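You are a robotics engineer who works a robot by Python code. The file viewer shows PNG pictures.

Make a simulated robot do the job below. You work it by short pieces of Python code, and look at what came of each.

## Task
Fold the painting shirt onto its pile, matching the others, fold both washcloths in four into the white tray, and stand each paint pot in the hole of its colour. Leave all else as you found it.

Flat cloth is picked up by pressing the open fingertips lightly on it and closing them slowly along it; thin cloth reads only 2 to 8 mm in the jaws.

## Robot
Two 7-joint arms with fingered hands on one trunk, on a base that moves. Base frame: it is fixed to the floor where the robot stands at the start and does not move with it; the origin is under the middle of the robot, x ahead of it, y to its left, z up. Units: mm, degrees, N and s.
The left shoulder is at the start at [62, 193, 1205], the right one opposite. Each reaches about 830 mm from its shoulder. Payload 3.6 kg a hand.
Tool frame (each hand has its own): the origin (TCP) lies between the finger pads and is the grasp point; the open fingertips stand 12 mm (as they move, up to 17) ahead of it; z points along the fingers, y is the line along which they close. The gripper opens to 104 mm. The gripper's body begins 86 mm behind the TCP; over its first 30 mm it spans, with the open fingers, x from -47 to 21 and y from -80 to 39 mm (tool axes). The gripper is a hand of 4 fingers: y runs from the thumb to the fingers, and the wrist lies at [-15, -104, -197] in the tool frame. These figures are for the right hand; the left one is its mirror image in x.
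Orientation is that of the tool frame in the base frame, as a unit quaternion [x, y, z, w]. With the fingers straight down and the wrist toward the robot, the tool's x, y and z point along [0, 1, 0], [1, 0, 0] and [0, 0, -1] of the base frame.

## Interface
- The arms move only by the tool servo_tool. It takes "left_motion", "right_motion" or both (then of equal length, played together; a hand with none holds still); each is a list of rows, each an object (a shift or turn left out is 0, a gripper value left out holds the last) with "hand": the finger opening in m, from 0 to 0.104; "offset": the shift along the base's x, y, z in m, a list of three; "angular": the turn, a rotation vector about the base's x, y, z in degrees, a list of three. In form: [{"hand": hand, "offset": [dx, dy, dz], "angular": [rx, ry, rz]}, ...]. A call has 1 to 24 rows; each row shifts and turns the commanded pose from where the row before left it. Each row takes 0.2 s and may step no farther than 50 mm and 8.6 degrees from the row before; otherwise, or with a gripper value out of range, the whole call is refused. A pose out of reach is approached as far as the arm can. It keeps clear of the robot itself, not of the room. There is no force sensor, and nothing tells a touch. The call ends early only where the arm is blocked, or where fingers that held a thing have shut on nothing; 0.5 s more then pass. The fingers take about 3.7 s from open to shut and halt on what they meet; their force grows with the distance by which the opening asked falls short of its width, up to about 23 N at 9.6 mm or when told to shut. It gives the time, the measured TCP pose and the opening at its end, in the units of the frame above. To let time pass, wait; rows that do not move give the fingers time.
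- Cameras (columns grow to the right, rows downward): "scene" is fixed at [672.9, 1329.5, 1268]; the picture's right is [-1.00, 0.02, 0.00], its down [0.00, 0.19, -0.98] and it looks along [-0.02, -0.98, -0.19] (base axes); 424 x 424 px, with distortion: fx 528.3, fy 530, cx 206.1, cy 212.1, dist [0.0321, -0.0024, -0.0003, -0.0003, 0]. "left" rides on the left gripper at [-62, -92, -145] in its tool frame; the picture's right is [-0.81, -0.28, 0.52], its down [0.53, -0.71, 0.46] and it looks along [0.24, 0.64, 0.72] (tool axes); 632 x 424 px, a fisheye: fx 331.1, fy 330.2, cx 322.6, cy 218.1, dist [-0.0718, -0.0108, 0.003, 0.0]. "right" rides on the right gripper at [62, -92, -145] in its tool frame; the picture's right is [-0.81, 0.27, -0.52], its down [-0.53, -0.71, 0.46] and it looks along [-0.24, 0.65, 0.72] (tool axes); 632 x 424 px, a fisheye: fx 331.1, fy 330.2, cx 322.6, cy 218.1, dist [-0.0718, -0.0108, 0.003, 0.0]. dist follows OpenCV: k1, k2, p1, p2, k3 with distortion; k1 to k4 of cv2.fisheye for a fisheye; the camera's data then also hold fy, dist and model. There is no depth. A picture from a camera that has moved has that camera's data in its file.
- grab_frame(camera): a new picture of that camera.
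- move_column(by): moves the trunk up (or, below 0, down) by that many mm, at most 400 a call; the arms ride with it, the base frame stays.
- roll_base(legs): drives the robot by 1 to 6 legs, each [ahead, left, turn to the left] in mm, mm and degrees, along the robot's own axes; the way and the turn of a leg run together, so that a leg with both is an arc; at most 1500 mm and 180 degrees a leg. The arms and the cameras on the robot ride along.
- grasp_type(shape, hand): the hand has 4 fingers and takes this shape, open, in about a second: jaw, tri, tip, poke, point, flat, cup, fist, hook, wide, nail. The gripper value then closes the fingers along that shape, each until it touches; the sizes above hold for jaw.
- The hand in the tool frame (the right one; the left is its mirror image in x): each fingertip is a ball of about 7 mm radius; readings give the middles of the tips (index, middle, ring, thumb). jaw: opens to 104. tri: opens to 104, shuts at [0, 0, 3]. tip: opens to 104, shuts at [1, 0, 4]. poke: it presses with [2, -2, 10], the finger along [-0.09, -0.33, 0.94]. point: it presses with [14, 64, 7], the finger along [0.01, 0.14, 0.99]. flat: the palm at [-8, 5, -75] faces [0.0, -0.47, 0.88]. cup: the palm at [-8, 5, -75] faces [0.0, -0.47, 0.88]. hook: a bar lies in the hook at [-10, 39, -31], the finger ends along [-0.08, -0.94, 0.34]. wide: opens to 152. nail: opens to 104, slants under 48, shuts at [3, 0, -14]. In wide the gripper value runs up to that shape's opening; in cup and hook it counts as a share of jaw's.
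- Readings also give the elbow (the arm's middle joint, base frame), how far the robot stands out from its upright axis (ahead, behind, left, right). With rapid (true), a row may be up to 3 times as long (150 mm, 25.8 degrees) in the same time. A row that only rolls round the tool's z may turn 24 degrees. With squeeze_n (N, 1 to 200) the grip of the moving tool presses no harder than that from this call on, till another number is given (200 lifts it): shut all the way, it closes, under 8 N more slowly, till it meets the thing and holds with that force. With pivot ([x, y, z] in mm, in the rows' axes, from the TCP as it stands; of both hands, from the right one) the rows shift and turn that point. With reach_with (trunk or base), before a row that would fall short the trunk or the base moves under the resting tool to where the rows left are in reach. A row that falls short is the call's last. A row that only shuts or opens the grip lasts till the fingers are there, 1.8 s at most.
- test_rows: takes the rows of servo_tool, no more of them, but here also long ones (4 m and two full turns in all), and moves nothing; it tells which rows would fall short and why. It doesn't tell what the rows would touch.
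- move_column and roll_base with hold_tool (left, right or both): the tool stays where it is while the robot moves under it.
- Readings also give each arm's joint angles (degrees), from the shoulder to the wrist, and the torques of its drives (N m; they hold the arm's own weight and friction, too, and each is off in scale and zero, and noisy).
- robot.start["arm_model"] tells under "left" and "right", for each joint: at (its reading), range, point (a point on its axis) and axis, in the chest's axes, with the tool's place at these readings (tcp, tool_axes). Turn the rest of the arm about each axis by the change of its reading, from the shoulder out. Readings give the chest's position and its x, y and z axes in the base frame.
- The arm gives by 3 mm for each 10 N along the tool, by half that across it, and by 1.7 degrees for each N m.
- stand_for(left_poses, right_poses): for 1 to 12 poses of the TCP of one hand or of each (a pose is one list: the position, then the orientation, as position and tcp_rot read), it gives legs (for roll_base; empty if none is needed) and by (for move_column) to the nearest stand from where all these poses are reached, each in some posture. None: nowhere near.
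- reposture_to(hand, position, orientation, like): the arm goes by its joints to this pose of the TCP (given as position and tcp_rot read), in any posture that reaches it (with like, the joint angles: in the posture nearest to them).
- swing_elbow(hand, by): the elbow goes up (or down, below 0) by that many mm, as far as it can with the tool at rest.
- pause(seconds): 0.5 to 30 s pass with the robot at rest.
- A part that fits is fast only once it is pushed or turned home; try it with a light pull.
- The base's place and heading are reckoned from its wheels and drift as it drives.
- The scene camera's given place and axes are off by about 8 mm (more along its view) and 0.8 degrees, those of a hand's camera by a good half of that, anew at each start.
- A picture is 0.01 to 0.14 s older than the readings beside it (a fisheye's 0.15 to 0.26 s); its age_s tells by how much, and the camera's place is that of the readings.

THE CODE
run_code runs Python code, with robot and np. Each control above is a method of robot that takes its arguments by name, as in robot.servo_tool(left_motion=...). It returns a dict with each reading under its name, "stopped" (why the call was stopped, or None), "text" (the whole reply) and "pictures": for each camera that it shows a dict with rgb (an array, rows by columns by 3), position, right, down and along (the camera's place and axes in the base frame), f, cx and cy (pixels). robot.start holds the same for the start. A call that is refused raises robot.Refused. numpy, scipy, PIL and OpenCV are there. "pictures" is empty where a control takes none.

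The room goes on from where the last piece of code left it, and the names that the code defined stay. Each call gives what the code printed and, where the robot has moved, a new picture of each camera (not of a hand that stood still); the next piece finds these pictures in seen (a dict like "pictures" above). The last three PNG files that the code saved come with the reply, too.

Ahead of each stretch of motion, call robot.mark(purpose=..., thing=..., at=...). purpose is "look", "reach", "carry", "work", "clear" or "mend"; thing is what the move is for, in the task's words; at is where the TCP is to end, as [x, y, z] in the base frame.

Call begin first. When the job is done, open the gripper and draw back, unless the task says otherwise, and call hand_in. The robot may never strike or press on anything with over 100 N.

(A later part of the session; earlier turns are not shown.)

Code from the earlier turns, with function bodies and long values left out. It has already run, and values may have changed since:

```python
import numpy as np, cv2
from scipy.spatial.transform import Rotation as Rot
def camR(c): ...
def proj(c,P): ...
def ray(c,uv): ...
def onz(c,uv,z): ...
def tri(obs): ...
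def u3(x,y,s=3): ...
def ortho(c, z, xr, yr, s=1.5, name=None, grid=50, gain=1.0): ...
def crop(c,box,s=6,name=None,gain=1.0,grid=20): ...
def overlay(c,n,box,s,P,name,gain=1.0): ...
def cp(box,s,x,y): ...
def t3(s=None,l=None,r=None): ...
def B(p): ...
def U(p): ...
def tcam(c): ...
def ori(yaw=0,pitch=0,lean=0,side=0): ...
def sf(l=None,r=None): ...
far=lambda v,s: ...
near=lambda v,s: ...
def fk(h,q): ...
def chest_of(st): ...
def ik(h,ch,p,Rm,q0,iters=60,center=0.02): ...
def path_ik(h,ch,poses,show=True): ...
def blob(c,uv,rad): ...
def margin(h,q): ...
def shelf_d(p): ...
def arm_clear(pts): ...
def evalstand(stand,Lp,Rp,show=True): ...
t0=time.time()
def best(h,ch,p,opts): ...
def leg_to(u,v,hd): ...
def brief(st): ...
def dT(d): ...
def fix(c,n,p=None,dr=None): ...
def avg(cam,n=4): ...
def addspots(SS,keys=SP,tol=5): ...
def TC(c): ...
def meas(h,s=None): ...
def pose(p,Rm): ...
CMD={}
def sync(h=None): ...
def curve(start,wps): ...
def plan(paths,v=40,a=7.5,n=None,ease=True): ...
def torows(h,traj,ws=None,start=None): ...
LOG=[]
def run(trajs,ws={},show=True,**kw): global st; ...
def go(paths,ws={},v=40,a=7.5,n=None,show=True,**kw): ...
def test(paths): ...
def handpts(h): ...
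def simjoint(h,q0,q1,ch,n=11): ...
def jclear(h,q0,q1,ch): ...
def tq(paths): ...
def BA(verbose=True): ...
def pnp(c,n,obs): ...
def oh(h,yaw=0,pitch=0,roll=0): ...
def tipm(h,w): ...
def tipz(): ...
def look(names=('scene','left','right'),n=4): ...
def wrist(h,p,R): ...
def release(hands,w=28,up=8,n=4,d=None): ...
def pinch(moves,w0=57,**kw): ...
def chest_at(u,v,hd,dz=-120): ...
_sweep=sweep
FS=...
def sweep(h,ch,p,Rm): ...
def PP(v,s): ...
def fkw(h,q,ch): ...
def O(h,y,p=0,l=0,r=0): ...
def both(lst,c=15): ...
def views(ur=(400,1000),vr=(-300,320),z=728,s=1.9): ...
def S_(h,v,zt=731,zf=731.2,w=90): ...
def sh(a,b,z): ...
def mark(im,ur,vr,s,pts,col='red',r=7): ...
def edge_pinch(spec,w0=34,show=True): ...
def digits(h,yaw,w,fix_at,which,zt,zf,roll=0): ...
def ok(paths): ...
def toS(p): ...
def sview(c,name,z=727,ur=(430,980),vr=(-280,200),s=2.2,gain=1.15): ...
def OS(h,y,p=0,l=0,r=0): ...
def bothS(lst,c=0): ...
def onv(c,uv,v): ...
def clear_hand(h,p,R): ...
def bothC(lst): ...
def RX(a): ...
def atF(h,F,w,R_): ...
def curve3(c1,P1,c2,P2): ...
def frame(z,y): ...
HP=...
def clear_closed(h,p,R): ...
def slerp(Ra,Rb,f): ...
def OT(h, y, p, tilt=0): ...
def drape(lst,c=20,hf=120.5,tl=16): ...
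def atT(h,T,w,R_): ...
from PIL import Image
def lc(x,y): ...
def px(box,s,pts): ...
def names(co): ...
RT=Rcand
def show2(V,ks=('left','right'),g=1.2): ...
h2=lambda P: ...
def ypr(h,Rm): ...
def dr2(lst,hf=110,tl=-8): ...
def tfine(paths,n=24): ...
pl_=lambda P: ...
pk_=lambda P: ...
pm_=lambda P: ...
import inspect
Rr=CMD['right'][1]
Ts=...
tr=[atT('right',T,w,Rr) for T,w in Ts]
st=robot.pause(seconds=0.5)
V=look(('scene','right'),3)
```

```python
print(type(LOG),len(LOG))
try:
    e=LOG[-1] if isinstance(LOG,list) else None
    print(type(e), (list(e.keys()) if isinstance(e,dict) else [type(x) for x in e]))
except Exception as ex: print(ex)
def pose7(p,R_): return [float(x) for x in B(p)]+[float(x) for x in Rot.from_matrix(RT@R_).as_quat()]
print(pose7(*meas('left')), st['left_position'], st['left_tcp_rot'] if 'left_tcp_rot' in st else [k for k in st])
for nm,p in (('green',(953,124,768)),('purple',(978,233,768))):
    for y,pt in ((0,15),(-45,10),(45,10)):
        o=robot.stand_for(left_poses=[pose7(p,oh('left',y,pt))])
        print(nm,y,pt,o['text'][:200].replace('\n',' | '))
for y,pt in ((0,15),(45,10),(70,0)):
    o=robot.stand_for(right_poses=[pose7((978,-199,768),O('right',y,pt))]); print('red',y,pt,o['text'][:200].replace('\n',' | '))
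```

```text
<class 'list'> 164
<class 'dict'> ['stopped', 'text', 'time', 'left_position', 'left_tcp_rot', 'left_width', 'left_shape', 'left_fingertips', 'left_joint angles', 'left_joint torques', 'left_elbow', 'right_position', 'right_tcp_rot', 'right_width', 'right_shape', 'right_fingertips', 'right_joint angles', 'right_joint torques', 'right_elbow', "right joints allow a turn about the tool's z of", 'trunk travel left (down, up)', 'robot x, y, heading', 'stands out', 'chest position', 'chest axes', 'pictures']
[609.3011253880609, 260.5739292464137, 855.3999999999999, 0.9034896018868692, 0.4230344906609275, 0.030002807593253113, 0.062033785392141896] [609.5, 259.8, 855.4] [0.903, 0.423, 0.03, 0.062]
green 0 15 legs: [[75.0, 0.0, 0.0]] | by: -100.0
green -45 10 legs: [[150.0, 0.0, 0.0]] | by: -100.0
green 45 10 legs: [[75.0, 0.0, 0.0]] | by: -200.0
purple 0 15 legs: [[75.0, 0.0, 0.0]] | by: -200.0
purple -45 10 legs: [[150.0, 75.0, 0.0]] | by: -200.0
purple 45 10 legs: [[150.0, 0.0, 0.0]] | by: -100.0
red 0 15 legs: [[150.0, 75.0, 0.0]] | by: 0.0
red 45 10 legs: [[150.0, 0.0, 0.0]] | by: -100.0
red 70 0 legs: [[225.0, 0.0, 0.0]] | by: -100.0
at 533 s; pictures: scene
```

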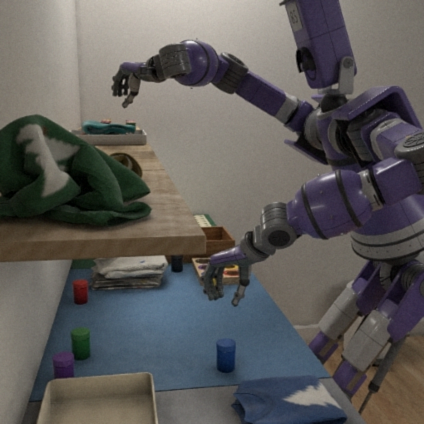

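```python
seenz=set()
for e in LOG:
    if 'chest position' in e:
        c=U(e['chest position']); b=U(list(e['robot x, y, heading'][:2])+[0]); ax=np.array(e['chest axes'])
        k=(round(c[2]/10),round(b[0]/10),round(b[1]/10))
        if k not in seenz:
            seenz.add(k); print(e['time'],'base',np.round(b[:2]),round(e['robot x, y, heading'][2]-8.2,1),'chest',np.round(c),'ahead',round(np.linalg.norm((c-b)[:2])),'bow',round(np.degrees(np.arcsin(-ax[0][2])),1),e['trunk travel left (down, up)'],e['stands out'])
print(robot.start['text'][:1500])
```

```text
11.1 base [186.  37.] -21.9 chest [ 248.   14. 1097.] ahead 66 bow 33.4 [-316.0, 220.0] [660.0, 280.0, 530.0, 270.0]
29.1 base [186.  37.] -21.9 chest [ 248.   14. 1095.] ahead 66 bow 33.5 [-315.0, 221.0] [620.0, 280.0, 550.0, 290.0]
69.0 base [145.  10.] -0.2 chest [ 212.   10. 1096.] ahead 67 bow 33.5 [-315.0, 221.0] [510.0, 280.0, 570.0, 570.0]
136.0 base [193.   1.] -5.9 chest [ 262.   -6. 1094.] ahead 69 bow 33.6 [-315.0, 221.0] [730.0, 280.0, 410.0, 270.0]
137.7 base [193.   1.] -5.9 chest [ 261.   -6. 1096.] ahead 69 bow 33.5 [-315.0, 221.0] [730.0, 280.0, 380.0, 260.0]
190.4 base [-4. 24.] -5.8 chest [  66.   13. 1096.] ahead 71 bow 33.5 [-315.0, 221.0] [570.0, 280.0, 480.0, 410.0]
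215.9 base [ 146. -370.] -1.8 chest [ 211. -372. 1095.] ahead 65 bow 33.5 [-314.0, 222.0] [850.0, 280.0, 380.0, 340.0]
219.6 base [ 146. -370.] -1.8 chest [ 211. -372. 1095.] ahead 65 bow 33.6 [-314.0, 222.0] [750.0, 280.0, 430.0, 400.0]
244.5 base [162.  40.] 0.1 chest [ 206.   38. 1202.] ahead 44 bow 26.0 [-425.0, 112.0] [610.0, 260.0, 490.0, 570.0]
342.1 base [ 213. -129.] -0.1 chest [ 259. -129. 1202.] ahead 46 bow 26.0 [-425.0, 112.0] [770.0, 260.0, 500.0, 400.0]
time: 0.0
left_position: [306.8, 180.2, 1375.9]
left_tcp_rot: [0.706, 0.708, 0.0, 0.0]
left_width: 103.7
left_shape: jaw
left_fingertips: [[-5.9, 58.4, 3.4], [11.0, 59.0, 3.7], [28.0, 59.5, 0.6], [-0.2, -59.4, 1.9]]
left_joint angles: [30.6, 133.2, 55.4, 109.5, -51.4, 90.6, -129.1]
left_joint torques: [2.93, 5.76, 2.81, -5.03, -0.41, -0.47, -0.04]
left_elbow: [55.0, 404.0, 1436.0]
right_position: [345.8, -80.3, 1335.5]
right_tcp_rot: [0.706, 0.708, 0.0, 0.0]
right_width: 103.7
right_shape: jaw
right_fingertips: [[6.3, 57.4, 2.9], [-10.8, 59.1, 4.1], [-28.0, 59.0, -0.5], [0.2, -58.3, 1.9]]
right_joint angles: [162.4, 36.6, -73.2, 111.6, -73.0, 107.9, -101.2]
right_joint torques: [7.97, -1.84, 4.57, -3.96, -0.98, -0.08, -0.17]
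right_elbow: [236.0, -356.0, 1407.0]
trunk travel left (down, up): [-436.0, 100.0]
robot x, y, heading: [-0.8, 0.3, 0.0]
stands out: [420.0, 260.0, 480.0, 420.0]
chest position: [43.8, 0.0, 1213.1]
chest axes: [[0.9071, 0.0, -0.4209], [0.0, 1.0, 0.0], [0.4209, 0.0, 0.9071]]
at 533 s; pictures: none, as the robot has not moved
```

```python
from PIL import ImageDraw
c=V['scene']; s=4
im=Image.fromarray(np.clip(c['rgb']*1.5,0,255).astype(np.uint8)).crop((230,180,424,424)); im=im.resize((im.width*s,im.height*s),Image.LANCZOS); d=ImageDraw.Draw(im)
def P_(p): 
    q=np.array(proj(TC(c),np.array(p,float))).ravel(); return ((q[0]-230+.5)*s,(q[1]-180+.5)*s)
vv=-30
for u in range(100,500,50):
    d.line([P_((u,vv,z)) for z in range(450,1001,50)],fill=(255,255,0)); d.text(P_((u,vv,1000)),str(u),fill=(255,255,0))
for z in range(450,1001,50):
    d.line([P_((u,vv,z)) for u in range(100,451,50)],fill=(255,0,0) if z==700 else (0,255,255)); d.text(P_((470,vv,z)),str(z),fill=(0,255,255))
im.save('/tmp/c.png')
```

```text
at 533 s; pictures: c.png
```

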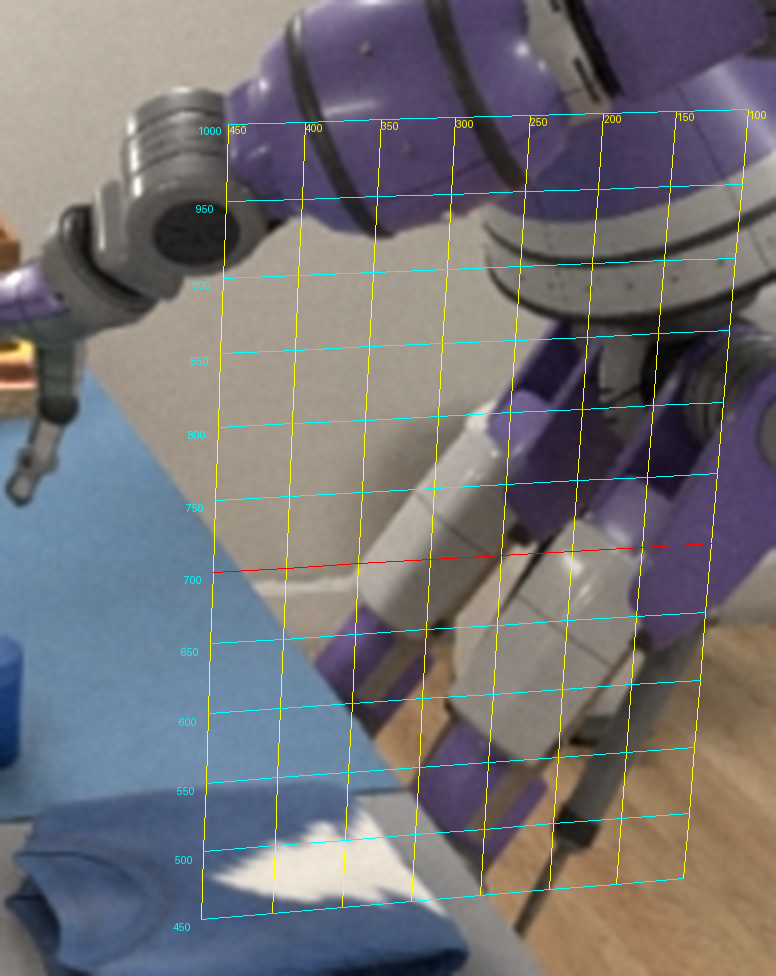

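```python
import time as _t
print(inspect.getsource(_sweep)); 
t0=_t.time(); o=sweep('left',chest_at(170,-129,-25,-120),np.array([978,233,768.]),oh('left',0,20)); print(_t.time()-t0,len(o)); print(o[0])
for k in ('left','right'):
    im=robot.start['pictures'][k]['rgb']; Image.fromarray(np.clip(im*1.2,0,255).astype(np.uint8)).resize((1264,848),Image.LANCZOS).save(f'/tmp/s_{k}.png')
```

```text
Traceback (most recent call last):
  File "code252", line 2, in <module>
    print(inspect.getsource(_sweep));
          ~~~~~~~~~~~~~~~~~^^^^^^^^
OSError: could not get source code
at 533 s; pictures: none, as the robot has not moved
```

```python
import time as _t
t0=_t.time(); o=sweep('left',chest_at(170,-129,-25,-120),np.array([978,233,768.]),oh('left',0,20)); print(_t.time()-t0,len(o)); print(o[0]); print(FS)
for k in ('left','right'):
    im=robot.start['pictures'][k]['rgb']; Image.fromarray(np.clip(im*1.2,0,255).astype(np.uint8)).resize((1264,848),Image.LANCZOS).save(f'/tmp/s_{k}.png')
```

```text
0.1680917739868164 58
(array([ 127.5,   36.8,  143.4,   52. ,  -51.3,  -37.4, -111. ]), array([[ 299.4,  -51.9, 1085. ],
       [ 328.2,    9.8, 1085. ],
       [ 419.6,   28.9, 1090.3],
       [ 631. ,   90. , 1078.7],
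       [ 705.1,  136.9, 1038.2],
       [ 812.4,  247.9,  917.6],
       [ 858.6,  248. ,  887.7]]))
((110, 30, -80, 110, 50, -50, 70), (70, 50, -50, 80, 40, -20, 50), (130, 0, -100, 100, 60, -60, 100), (60, 40, -40, 130, 20, -80, 30), (130, 50, -60, 130, 90, -90, 50))
at 533 s; pictures: s_left.png, s_right.png
```

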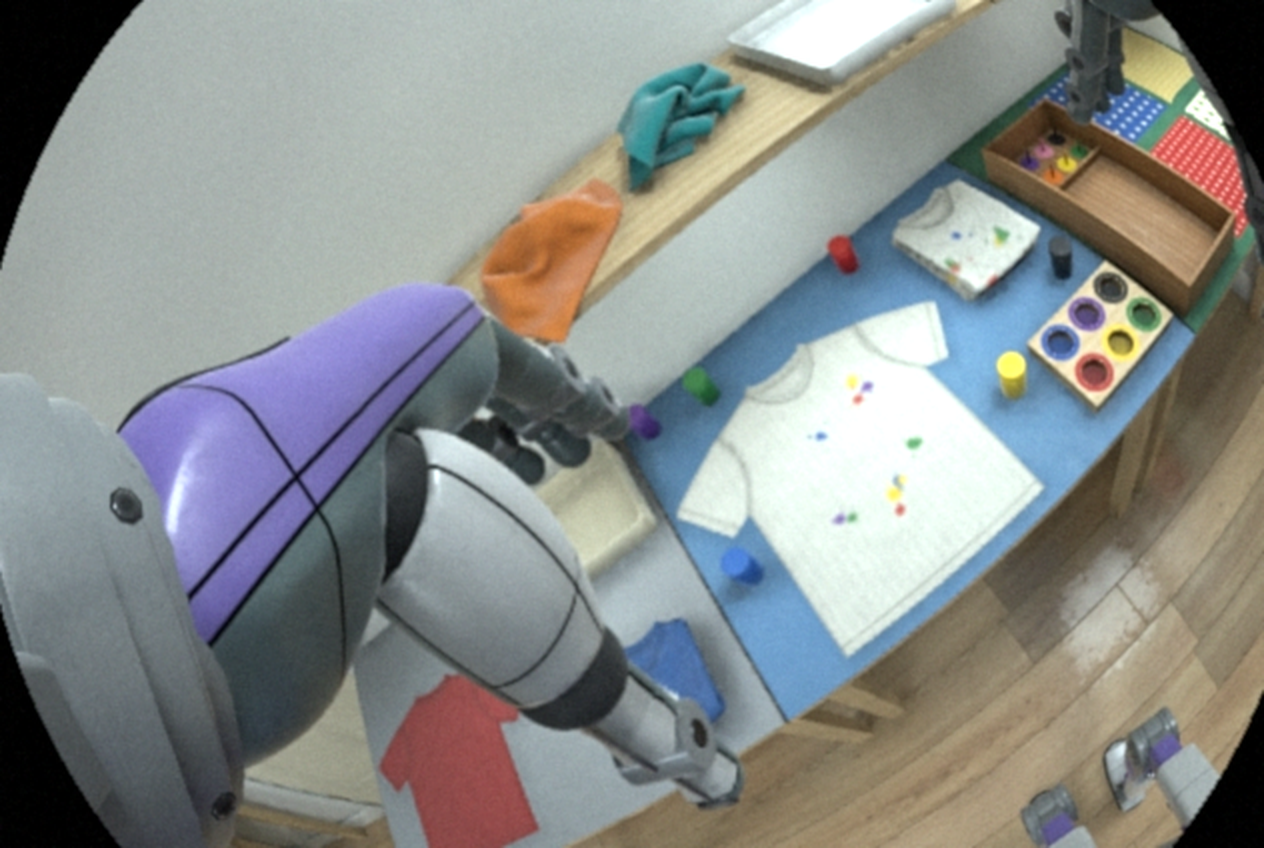

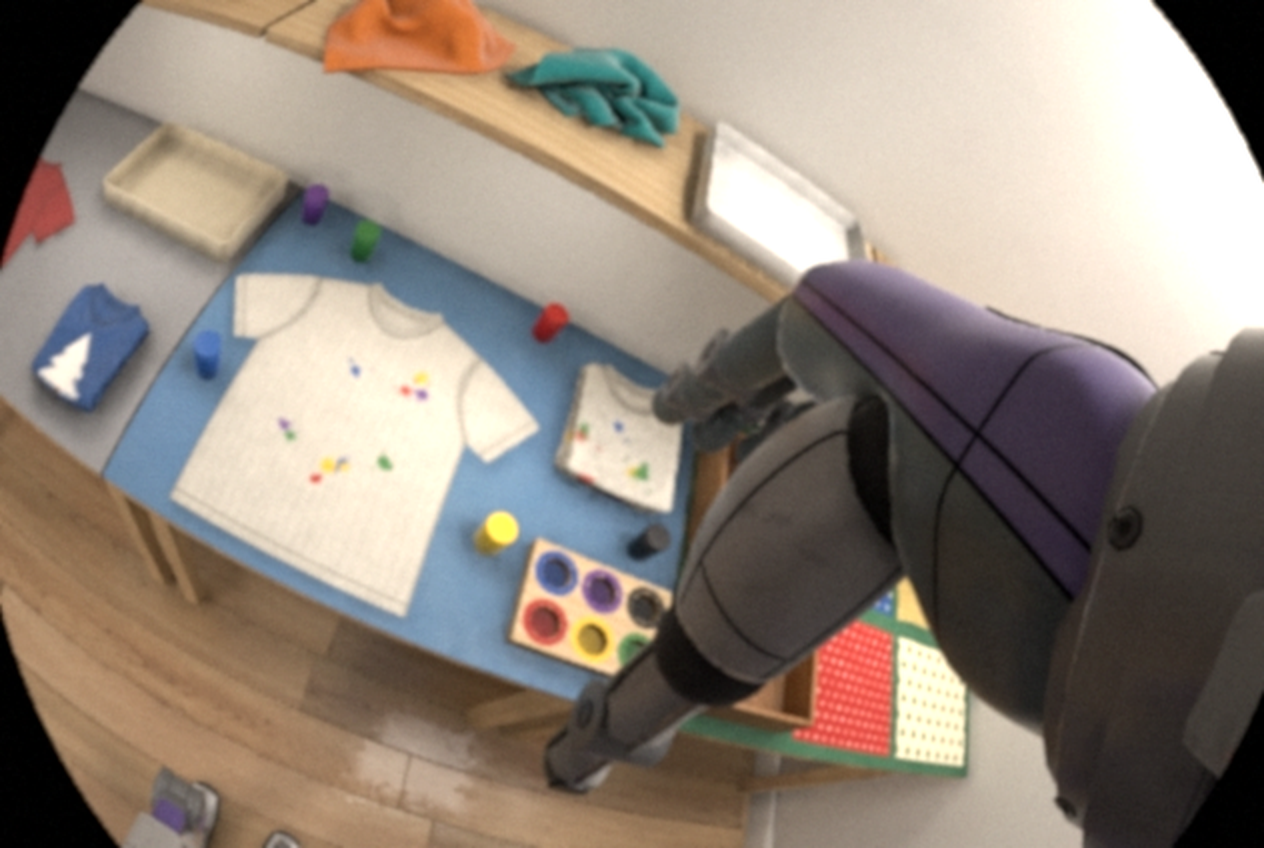

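```python
POT={'blue':(653,226),'green':(953.5,124.5),'purple':(978,233),'red':(978,-199),'yellow':(607,-220),'black':(690,-432)}
HOLE={'blue':(596,-314),'purple':(596,-382),'black':(596,-450),'red':(526,-314),'yellow':(526,-382),'green':(526,-451)}
def wrist(h,p,Rm): return np.array(p,float)+Rm@np.array([-15 if h=='right' else 15,-104,-197.])
def relw(h,ch,p,Rm):
    c,Rc=ch; sh=c+Rc@np.array([20,193 if h=='left' else -193,0]); w=wrist(h,p,Rm)
    a=c+Rc@np.array([10,0,0]); b=c+Rc@np.array([10,0,-330]); t=np.clip((w-a)@(b-a)/((b-a)@(b-a)),0,1)
    return np.linalg.norm(w-sh), np.linalg.norm(w-a-t*(b-a))
def sc(h,ch,p,Rm):
    d,t=relw(h,ch,p,Rm); return min(575-d,d-300,t-235)
res=[]
for u in (120,150,180,213):
  for v in (-200,-165,-129,-90,-50):
    for hd in (0,-10,-20,-30,-40):
      for dz in (-10,-70,-120,-170,-220):
        ch=chest_at(u,v,hd,dz); tot=[]; det={}
        for nm in POT:
            best=(-999,)
            for h in ('left','right'):
                for pt in ((15,20) if nm in('purple','red') else (10,15,20) if nm=='green' else (5,10)):
                    ys=(-15,0,10) if nm in('purple','red') else (-40,-20,0,20,40,60)
                    a=max((sc(h,ch,list(POT[nm])+[768],O(h,y,pt)),y) for y in ys)
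                    b=max((sc(h,ch,list(HOLE[nm])+[775],O(h,y,pt)),y) for y in (20,40,55,70,85))
                    best=max(best,(round(min(a[0],b[0])),h,pt,a[1],b[1]))
            det[nm]=best; tot.append(best[0])
        res.append((min(tot),(u,v,hd,dz),det))
res.sort(key=lambda x:-x[0])
for r in res[:14]: print(r)
print([r for r in res if r[1][:2]==(213,-129)][:3])
```

```text
(41, (213, -50, 0, -170), {'blue': (69, 'right', 10, 60, 85), 'green': (79, 'left', 20, 0, 70), 'purple': (50, 'left', 20, -15, 85), 'red': (41, 'right', 20, 0, 85), 'yellow': (88, 'left', 5, -40, 85), 'black': (118, 'right', 10, 40, 70)})
(37, (213, -50, -40, -70), {'blue': (65, 'left', 5, 60, 20), 'green': (117, 'left', 20, -20, 85), 'purple': (77, 'left', 20, -15, 20), 'red': (37, 'left', 15, 10, 20), 'yellow': (123, 'right', 5, 40, 55), 'black': (106, 'left', 10, 60, 55)})
(36, (180, -50, 0, -220), {'blue': (80, 'right', 10, 60, 85), 'green': (65, 'left', 20, 0, 70), 'purple': (36, 'left', 20, -15, 70), 'red': (40, 'right', 20, 0, 85), 'yellow': (91, 'left', 5, -40, 85), 'black': (128, 'right', 5, 40, 70)})
(36, (213, -50, -10, -220), {'blue': (74, 'right', 10, 60, 85), 'green': (100, 'left', 10, 0, 85), 'purple': (96, 'left', 20, -15, 85), 'red': (36, 'right', 20, 0, 85), 'yellow': (62, 'left', 5, -40, 85), 'black': (120, 'right', 5, 40, 85)})
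(31, (213, -90, -40, -10), {'blue': (79, 'left', 5, 40, 85), 'green': (78, 'left', 20, -20, 85), 'purple': (31, 'left', 20, -15, 20), 'red': (34, 'left', 20, 10, 85), 'yellow': (128, 'right', 5, 20, 40), 'black': (97, 'left', 10, 40, 55)})
(30, (150, -50, -40, -120), {'blue': (73, 'left', 5, 60, 85), 'green': (89, 'left', 20, -20, 20), 'purple': (46, 'left', 20, -15, 20), 'red': (30, 'left', 20, 10, 20), 'yellow': (129, 'right', 5, 20, 40), 'black': (99, 'left', 10, 40, 55)})
(30, (180, -50, -40, -70), {'blue': (81, 'left', 5, 60, 85), 'green': (91, 'left', 20, -20, 40), 'purple': (49, 'left', 20, -15, 20), 'red': (30, 'left', 20, 10, 20), 'yellow': (127, 'right', 10, 40, 40), 'black': (88, 'left', 10, 40, 55)})
(29, (180, -90, -40, -70), {'blue': (57, 'left', 5, 60, 85), 'green': (87, 'left', 20, -20, 20), 'purple': (36, 'left', 20, -15, 20), 'red': (29, 'left', 20, 10, 20), 'yellow': (127, 'right', 10, 40, 55), 'black': (119, 'left', 10, 40, 85)})
(28, (213, -50, 0, -120), {'blue': (92, 'left', 10, 60, 85), 'green': (57, 'left', 20, 0, 70), 'purple': (28, 'left', 20, -15, 70), 'red': (33, 'right', 20, 0, 85), 'yellow': (81, 'left', 5, -40, 85), 'black': (134, 'right', 5, 40, 70)})
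(28, (213, -50, -30, -70), {'blue': (90, 'left', 5, 60, 20), 'green': (104, 'left', 20, 0, 70), 'purple': (69, 'left', 20, -15, 85), 'red': (28, 'left', 20, 10, 85), 'yellow': (126, 'right', 10, 60, 70), 'black': (129, 'right', 10, -20, 20)})
(27, (180, -50, -30, -120), {'blue': (86, 'left', 5, 60, 85), 'green': (101, 'left', 20, 0, 85), 'purple': (64, 'left', 20, -15, 85), 'red': (27, 'left', 20, 10, 85), 'yellow': (129, 'right', 5, 60, 70), 'black': (125, 'right', 10, -20, 20)})
(26, (213, -129, -20, -70), {'blue': (75, 'left', 5, 60, 85), 'green': (78, 'left', 20, -20, 85), 'purple': (32, 'left', 20, -15, 85), 'red': (26, 'left', 20, 10, 85), 'yellow': (86, 'right', 5, 60, 85), 'black': (127, 'right', 10, 20, 55)})
(25, (180, -50, -40, -120), {'blue': (52, 'left', 5, 60, 85), 'green': (117, 'left', 20, -20, 20), 'purple': (72, 'left', 20, -15, 20), 'red': (25, 'left', 15, 10, 20), 'yellow': (127, 'right', 5, 40, 55), 'black': (114, 'left', 10, 40, 40)})
(23, (213, -50, 0, -220), {'blue': (53, 'right', 10, 60, 85), 'green': (93, 'left', 20, 0, 85), 'purple': (68, 'left', 20, -15, 85), 'red': (23, 'right', 20, 0, 85), 'yellow': (72, 'left', 5, -40, 85), 'black': (130, 'right', 5, 60, 85)})
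[(26, (213, -129, -20, -70), {'blue': (75, 'left', 5, 60, 85), 'green': (78, 'left', 20, -20, 85), 'purple': (32, 'left', 20, -15, 85), 'red': (26, 'left', 20, 10, 85), 'yellow': (86, 'right', 5, 60, 85), 'black': (127, 'right', 10, 20, 55)}), (20, (213, -129, -10, -120), {'blue': (81, 'left', 5, 60, 85), 'green': (81, 'left', 20, -20, 85), 'purple': (38, 'left', 20, -15, 85), 'red': (20, 'left', 20, 10, 85), 'yellow': (60, 'left', 10, -40, 85), 'black': (122, 'right', 5, 60, 85)}), (16, (213, -129, -40, -10), {'blue': (59, 'left', 5, 40, 85), 'green': (72, 'left', 20, -20, 20), 'purple': (16, 'left', 20, -15, 20), 'red': (29, 'left', 20, 10, 85), 'yellow': (125, 'right', 10, 40, 55), 'black': (125, 'left', 10, 40, 85)})]
at 533 s; pictures: none, as the robot has not moved
```

```python
def PP(nm,y,pt,h,hole=False,z=None): return (np.array(list((HOLE if hole else POT)[nm])+[z or (790 if hole else 768)],float),O(h,y,pt))
Lp=[PP('blue',20,8,'left'),PP('blue',60,8,'left',1),PP('green',0,15,'left'),PP('green',65,15,'left',1),PP('purple',-10,18,'left'),PP('purple',60,18,'left',1),PP('red',10,18,'left'),PP('red',70,18,'left',1)]
Rp=[PP('yellow',30,5,'right'),PP('yellow',35,5,'right',1),PP('black',15,5,'right'),PP('black',25,5,'right',1)]
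for sd in ((213,-50,-22,-110),(200,-50,-30,-100)):
    print(sd); print(evalstand(sd,Lp,Rp))
    ch=chest_at(*sd); print([np.round(relw('left',ch,*x)) for x in Lp],[np.round(relw('right',ch,*x)) for x in Rp])
```

```text
(213, -50, -22, -110)
   left [653. 226. 768.] none
   left [ 596. -314.  790.] m 27 [ 57.   5. -47. 117.  11. -85.  18.] elb [499.  48. 817.] ez 800..1231 shelf 287
   left [953.5 124.5 768. ] m 56 [ 52.  39.  -3.  88.  17. -58.  27.] elb [535. 236. 874.] ez 831..1149 shelf 198
   left [ 526. -451.  790.] m 20 [ 94.  -3. -90.  97.  17. -66.  63.] elb [598. -45. 946.] ez 825..1166 shelf 261
   left [978. 233. 768.] m 66 [ 51.  49.  -5.  78.  20. -49.  36.] elb [535. 281. 909.] ez 847..1135 shelf 207
   left [ 596. -382.  790.] m 36 [ 95.  13. -91. 108.  13. -64.  68.] elb [634.  34. 952.] ez 805..1202 shelf 232
   left [ 978. -199.  768.] m 44 [104.  21. -89.  58.  23. -49.  78.] elb [ 659.   70. 1000.] ez 891..1091 shelf 170
   left [ 526. -314.  790.] m 17 [ 32.  -5. -40. 127.   4. -75. -10.] elb [360.  48. 786.] ez 784..1209 shelf 349
   right [ 607. -220.  768.] m 18 [ 129.   37. -127.  126.   25.  -36.   73.] elb [ 398. -515. 1105.] ez 787..1173 shelf 324
   right [ 526. -382.  790.] m 17 [ 135.   77. -129.  127.   83.  -25.  -10.] elb [ 195. -572. 1097.] ez 791..1122 shelf 379
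   right [ 690. -432.  768.] m 47 [110.  55. -98.  97.  71. -31.  13.] elb [ 313. -554. 1046.] ez 826..1149 shelf 270
   right [ 596. -450.  790.] m 34 [ 120.   71. -109.  110.   91.  -29.  -13.] elb [ 228. -572. 1079.] ez 813..1134 shelf 327
-1
[array([294., 462.]), array([365., 314.]), array([471., 588.]), array([444., 334.]), array([502., 638.]), array([402., 332.]), array([554., 575.]), array([322., 268.])] [array([326., 346.]), array([321., 433.]), array([443., 518.]), array([393., 500.])]
(200, -50, -30, -100)
   left [653. 226. 768.] none
   left [ 596. -314.  790.] m 24 [ 45.   2. -31. 120.   6. -85.   6.] elb [449.  26. 807.] ez 803..1210 shelf 287
   left [953.5 124.5 768. ] m 56 [ 43.  37.  14.  88.  18. -58.  19.] elb [527. 206. 869.] ez 838..1163 shelf 198
   left [ 526. -451.  790.] m 30 [ 96.   7. -92. 101.  16. -66.  70.] elb [616. -54. 967.] ez 824..1201 shelf 232
   left [978. 233. 768.] m 67 [ 39.  49.  12.  77.  21. -46.  31.] elb [531. 259. 911.] ez 857..1142 shelf 207
   left [ 596. -382.  790.] m 32 [ 56.   9. -48. 112.   3. -69.  27.] elb [508.  29. 830.] ez 807..1194 shelf 313
   left [ 978. -199.  768.] m 56 [101.  33. -88.  62.  21. -49.  81.] elb [ 665.   71. 1008.] ez 886..1100 shelf 163
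   left [ 526. -314.  790.] m 14 [ 26.  -7. -28. 130.   5. -74. -16.] elb [334.  38. 796.] ez 792..1180 shelf 349
   right [ 607. -220.  768.] m 28 [ 121.   28. -118.  116.   36.  -34.   59.] elb [ 362. -507. 1085.] ez 804..1193 shelf 324
   right [ 526. -382.  790.] m 25 [ 123.   61. -117.  119.   85.  -26.  -11.] elb [ 193. -570. 1095.] ez 807..1158 shelf 379
   right [ 690. -432.  768.] m 59 [102.  39. -86.  85.  73. -37.   2.] elb [ 299. -531. 1016.] ez 854..1155 shelf 270
   right [ 596. -450.  790.] m 44 [ 114.   56. -102.  100.   93.  -31.  -16.] elb [ 223. -565. 1070.] ez 834..1170 shelf 327
-1
[array([310., 475.]), array([350., 332.]), array([473., 611.]), array([427., 345.]), array([507., 661.]), array([387., 347.]), array([544., 595.]), array([308., 286.])] [array([370., 358.]), array([357., 436.]), array([483., 526.]), array([429., 504.])]
at 533 s; pictures: none, as the robot has not moved
```

```python
V=look(('scene','left'),6); show2(V,('left',),1.2)
crop(V['scene'],(40,320,250,390),6,'/tmp/c.png',1.5)
crop(V['scene'],(160,240,260,300),12,'/tmp/d.png',1.5)
```

```text
at 533 s; pictures: v_left.png, c.png, d.png
```

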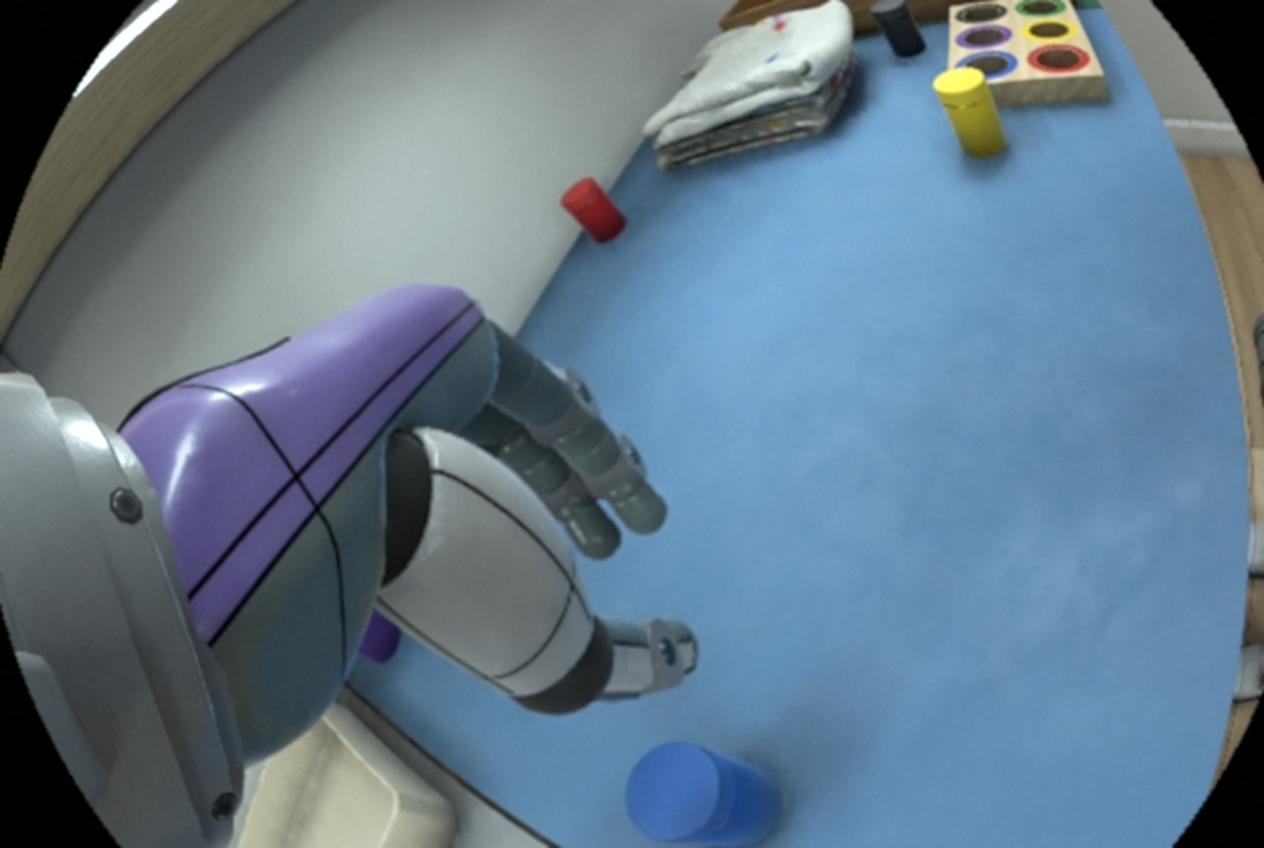

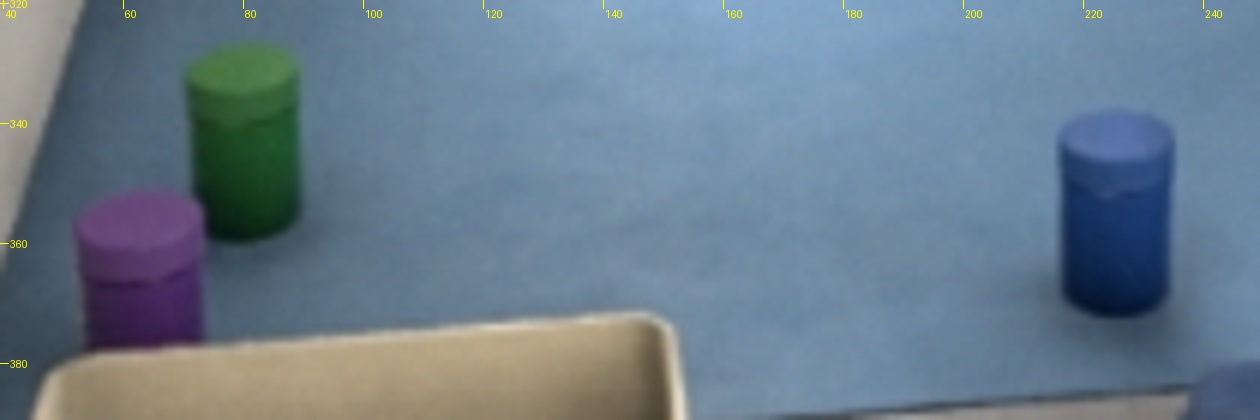

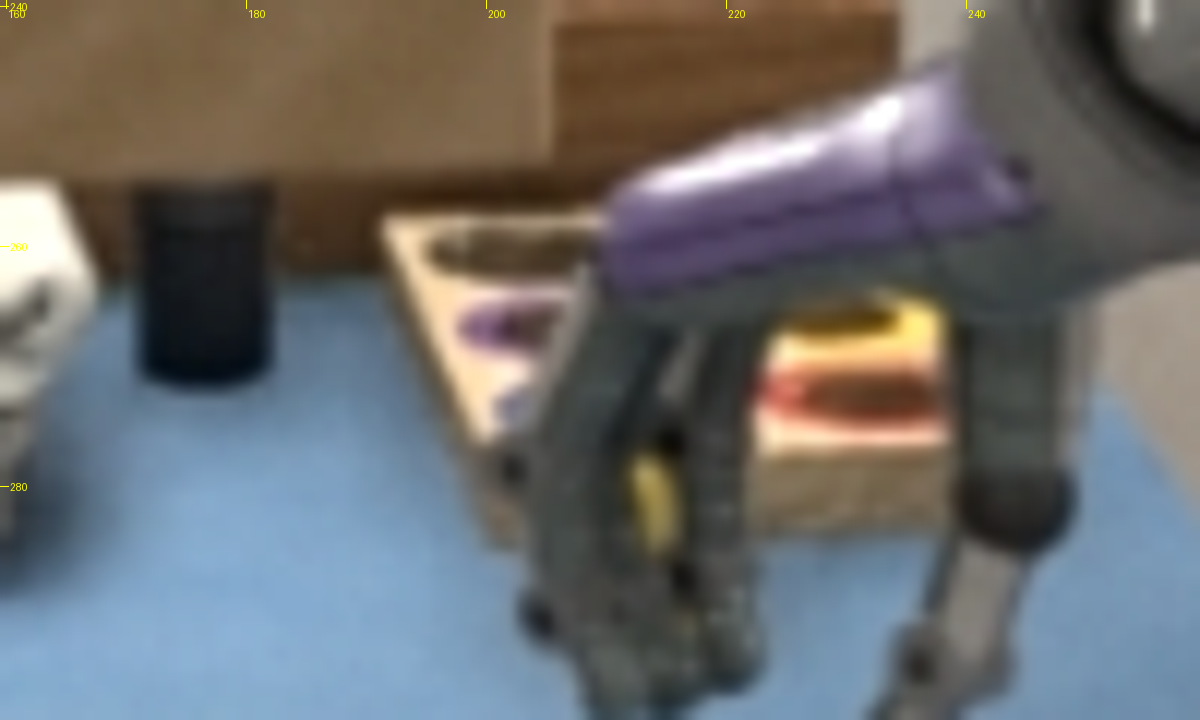

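```python
from scipy.optimize import least_squares
from scipy.ndimage import map_coordinates, gaussian_filter
import cv2
def prj(c,P):
    P=np.atleast_2d(np.array(P,float))
    try:
        q=np.array(proj(c,P),float)
        if q.shape==(len(P),2): return q
    except Exception: pass
    return np.array([np.ravel(proj(c,p))[:2] for p in P])
def circ(cen,r,ax=(0,0,1),th=None):
    th=np.linspace(0,2*np.pi,72,endpoint=False) if th is None else np.asarray(th)
    ax=np.array(ax,float); ax/=np.linalg.norm(ax); e1=np.array([1.,0,0])-ax*ax[0]; e1/=np.linalg.norm(e1); e2=np.cross(ax,e1)
    return np.array(cen,float)+r*(np.outer(np.cos(th),e1)+np.outer(np.sin(th),e2))
def overlay(c,curves,box,s,name,gain=1.3,pts=None):
    im=Image.fromarray(np.clip(c['rgb']*gain,0,255).astype(np.uint8)).crop(box); im=im.resize((im.width*s,im.height*s),Image.BICUBIC); d=ImageDraw.Draw(im)
    for cv_,col in curves:
        q=(prj(TC(c),cv_)-np.array(box[:2])+.5)*s
        for x,y in q: d.ellipse([x-1,y-1,x+1,y+1],fill=col)
    if pts is not None:
        for x,y in (np.array(pts)-np.array(box[:2])+.5)*s: d.ellipse([x-1.5,y-1.5,x+1.5,y+1.5],fill=(255,0,255))
    im.save(name)
def potcurves(b,ax=(0,0,1),r=18.,H=60.,rl=18.6,col=(255,255,0)):
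    b=np.array(b,float); ax=np.array(ax,float)/np.linalg.norm(ax)
    return [(circ(b,r,ax),col),(circ(b+ax*H,rl,ax),col)]
c=V['left']; print(TC(c)['position'])
overlay(c,potcurves((653,226,721.5)),(300,360,400,424),10,'/tmp/c.png',1.5)
```

```text
[520.2 207.3 985.9]
at 533 s; pictures: c.png
```

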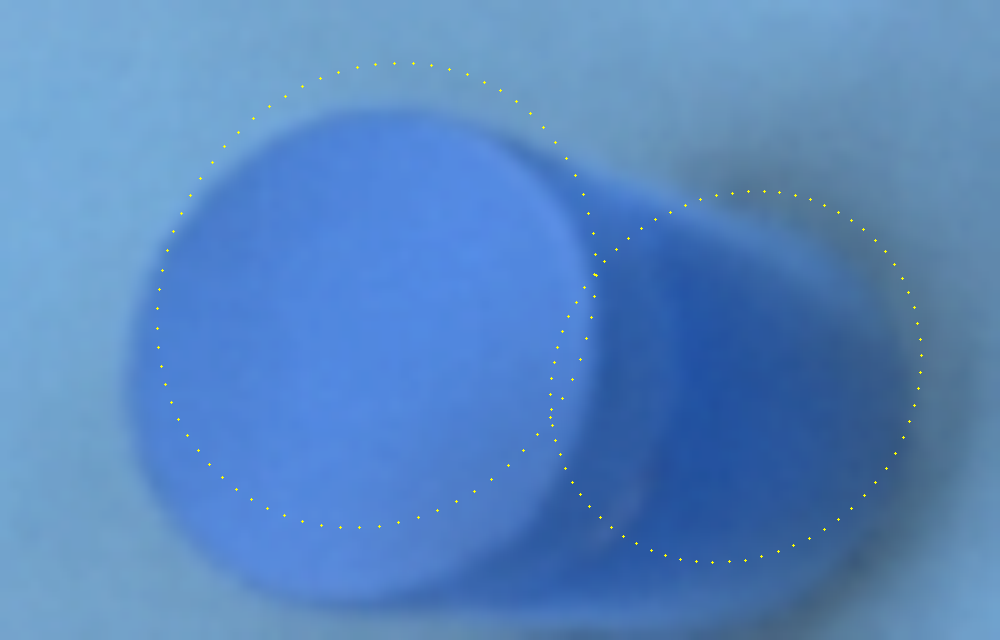

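```python
def cdist(c,cen,r,pts,ax=(0,0,1)):
    """signed px distance of image points from the projected circle"""
    q=prj(TC(c),circ(cen,r,ax,np.linspace(0,2*np.pi,181))).astype(np.float32)
    return np.array([-cv2.pointPolygonTest(q.reshape(-1,1,2)*100,(float(x)*100,float(y)*100),True)/100 for x,y in pts])
top=px((300,360),10,[(390,107),(300,122),(200,200),(150,290),(127,380),(150,490),(230,570),(340,600),(460,575),(550,490),(595,370),(590,260),(540,175),(470,125)])
bot=px((300,360),10,[(918,410),(903,320),(858,255),(898,510),(830,585),(790,218)])
print(top[:2])
for r0 in (17.5,18,18.5,19):
    f=lambda x: np.r_[cdist(c,(x[0],x[1],721.5+x[2]),x[3],top),cdist(c,(x[0],x[1],721.5),r0,bot)]
    s_=least_squares(f,[653,230,60,19],diff_step=1e-3,x_scale=1); print(r0,s_.x,np.round(s_.fun,1))
cs=TC(V['scene']); 
for nm,(a,b) in (('blue',(1058/6,1173/6)),('blue body',(1061/6,1170/6))):
    P=np.array([653,229,775.]); d=(P-cs['position'])@cs['along']; print(nm,(b-a)/528.3*d)
```

```text
[(338.5, 370.2), (329.5, 371.7)]
17.5 [649.9 230.   63.2  19.6] [-0.4 -0.  -0.4 -0.5  0.4  0.8  0.3  0.1  0.7  0.3 -0.2 -0.1 -0.4 -0.5 -1.  -0.   1.6  0.   0.7  3. ]
18 [650.4 230.2  62.3  19.7] [-0.3  0.  -0.3 -0.5  0.3  0.7  0.2  0.1  0.6  0.2 -0.2 -0.1 -0.4 -0.4 -0.9 -0.1  1.3  0.   0.5  2.5]
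18.5 [651.  230.4  61.4  19.8] [-0.2  0.1 -0.3 -0.5  0.3  0.6  0.1 -0.   0.6  0.2 -0.2 -0.  -0.3 -0.4 -0.8 -0.1  1.1  0.1  0.4  2. ]
19 [651.6 230.5  60.5  19.8] [-0.2  0.1 -0.3 -0.5  0.3  0.6  0.1 -0.1  0.5  0.2 -0.2  0.  -0.3 -0.3 -0.7 -0.1  0.8  0.1  0.3  1.6]
blue 39.70275025435267
blue body 37.63130241499514
at 533 s; pictures: none, as the robot has not moved
```

```python
POT['blue']=(651.5,230.5)
robot.mark(purpose='reach',thing='blue paint pot',at=[float(x) for x in B((651.5,230.5,767))])
st=robot.grasp_type(shape='tri',hand='left'); brief(st)
V=look(('scene','left'),3); show2(V,('left',),1.2); crop(V['scene'],(170,220,290,330),8,'/tmp/c.png',1.5)
```

```text
t 533.5 stopped None base [ 213. -129.] -0.1 chest [ 259. -129. 1201.]
left tcp [640.3 170.2 855.4] w 95.0 q [ 84.  86. -86. 111. 111. -25. -46.] elb [ 323.  373. 1166.] tq [6.95, 6.66, 6.59, 1.15]
     tips [[-7.7, 56.5, 2.9], [8.5, 57.3, 3.8], [25.3, -8.0, -50.2], [0.0, -57.8, 2.6]]
right tcp [ 854.5 -244.  1274.2] w 27.9 q [ 147.    4. -108.   67.   49. -112.   96.] elb [ 550. -315. 1346.] tq [14.89, 1.57, 5.2, -3.14]
     tips [[5.6, 22.1, 4.2], [-12.0, 21.5, 3.8], [-28.4, 22.0, 1.0], [-0.5, -23.4, 3.0]]
at 535 s; pictures: scene, left, v_left.png, c.png
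```

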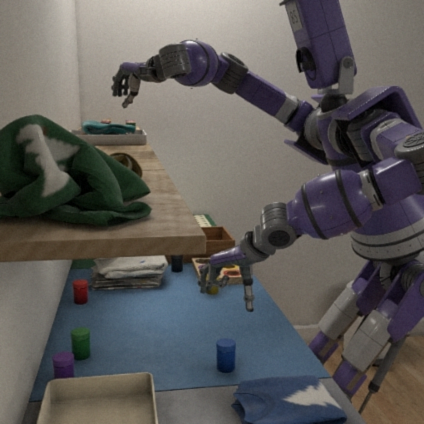

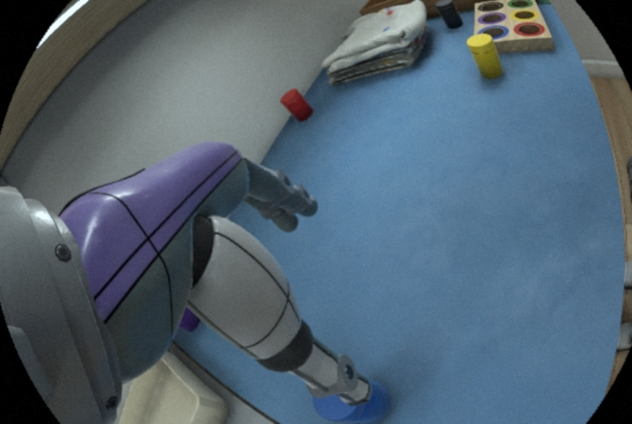

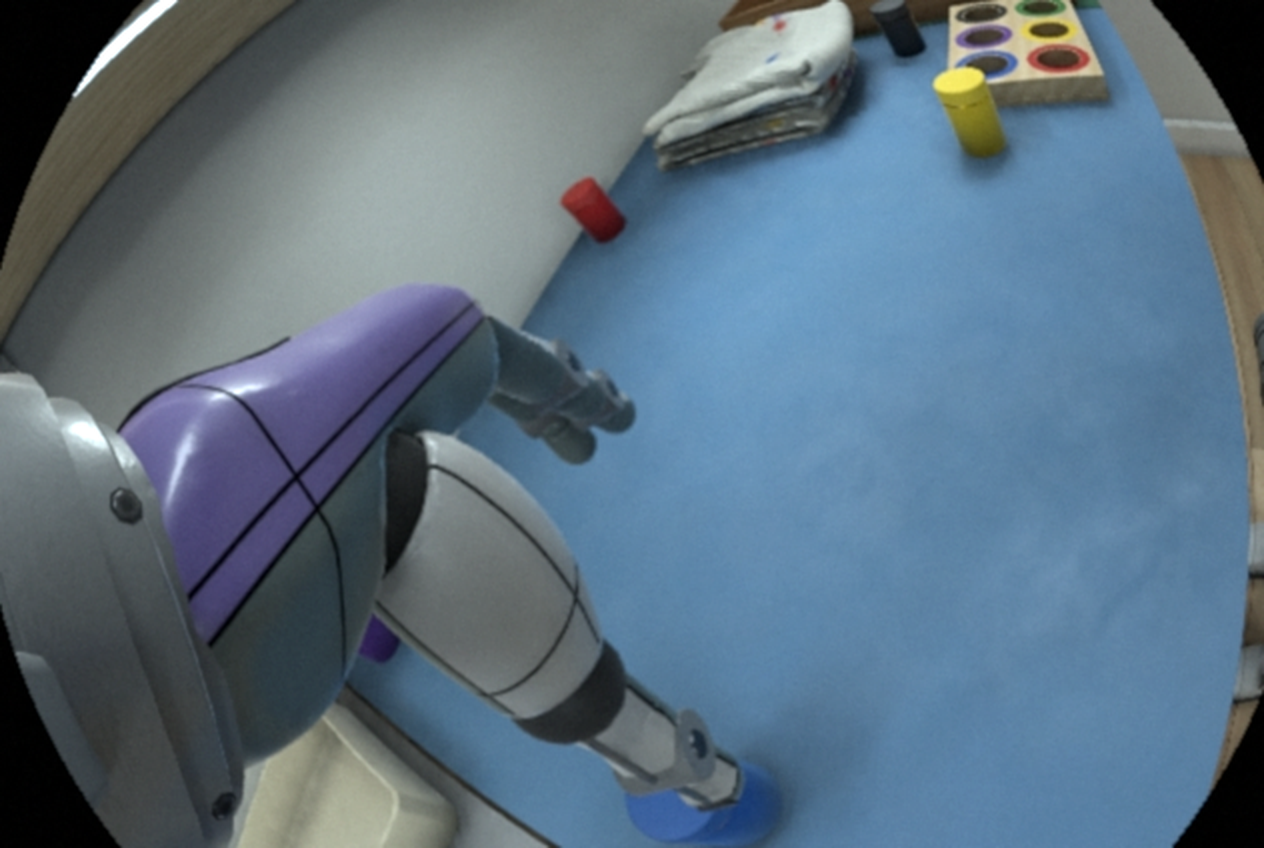

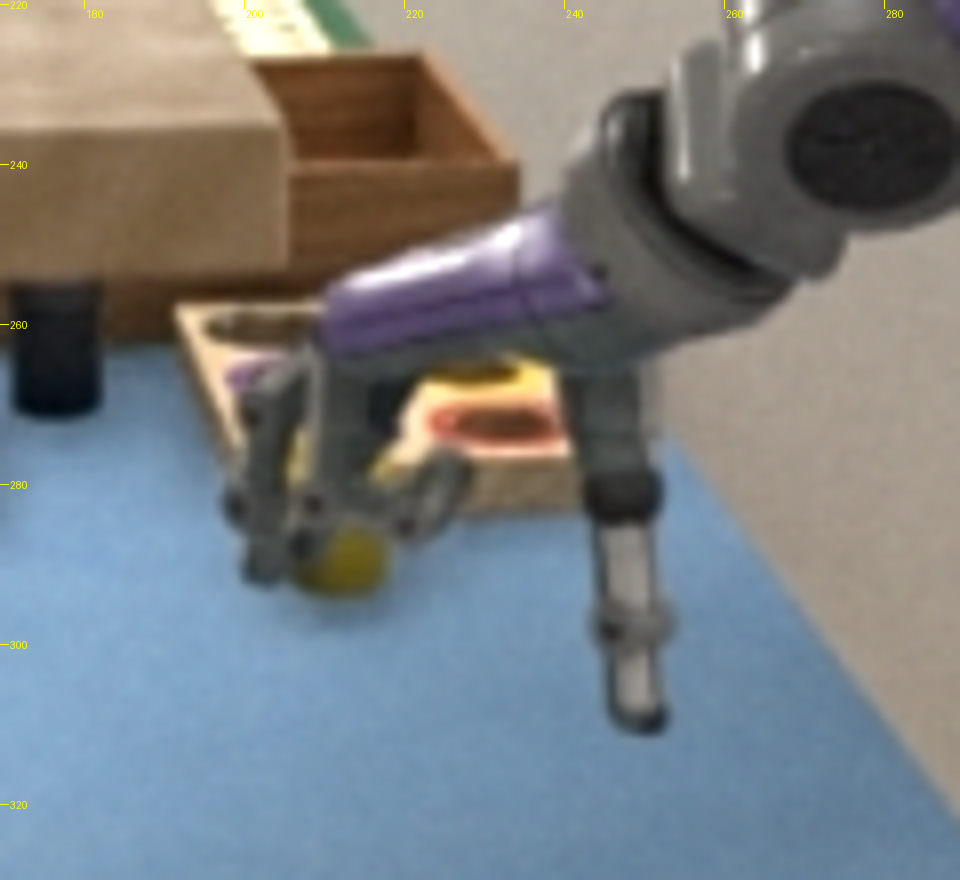

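```python
RLb=oh('left',-48,8)
def potpose(uv,z,Rm,y0=0.6):
    """TCP such that the point between the three tips is on the pot axis at height z"""
    return (np.array([uv[0],uv[1],z],float)-Rm@np.array([0,y0,3.5]),Rm)
paths={'left':[(np.array([648,215,838.]),RLb),potpose(POT['blue'],805,RLb)],
       'right':[(np.array([790,-300,1285.]),O('right',-32,33)),(np.array([722,-385,1258.]),O('right',-4,24))]}
print(tfine(paths)); tr=plan(paths); print(len(tr['right']), min(clear_hand('right',*x) for x in tr['right']))
ok(paths)
robot.mark(purpose='reach',thing='blue paint pot',at=[float(x) for x in B(paths['left'][-1][0])])
st=go(paths,{'left':56},show=False); st=robot.pause(seconds=0.5); brief(st)
V=look(('scene','left','right'),4); show2(V,('left','right'),1.2)
```

```text
['every row is in reach']
9 75.6365566747952
t 540.6 stopped None base [ 213. -129.] -0.1 chest [ 259. -129. 1201.]
left tcp [651.2 229.2 808.7] w 55.7 q [ 77.  82. -84.  94. 136. -28. -76.] elb [ 335.  369. 1149.] tq [7.85, 9.11, 6.41, 0.74]
     tips [[-8.8, 34.9, 4.2], [8.7, 34.6, 3.8], [25.9, -6.9, -55.3], [-0.1, -35.4, 3.0]]
right tcp [ 722.9 -384.2 1259.5] w 27.9 q [149.  68. -85. 122.  68. -80.  58.] elb [ 394. -600. 1271.] tq [8.84, -5.28, 6.78, -2.58]
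     tips [[5.6, 22.1, 4.2], [-12.0, 21.5, 3.8], [-28.4, 22.0, 1.0], [-0.5, -23.4, 3.0]]
at 541 s; pictures: scene, right, left, v_left.png, v_right.png
```

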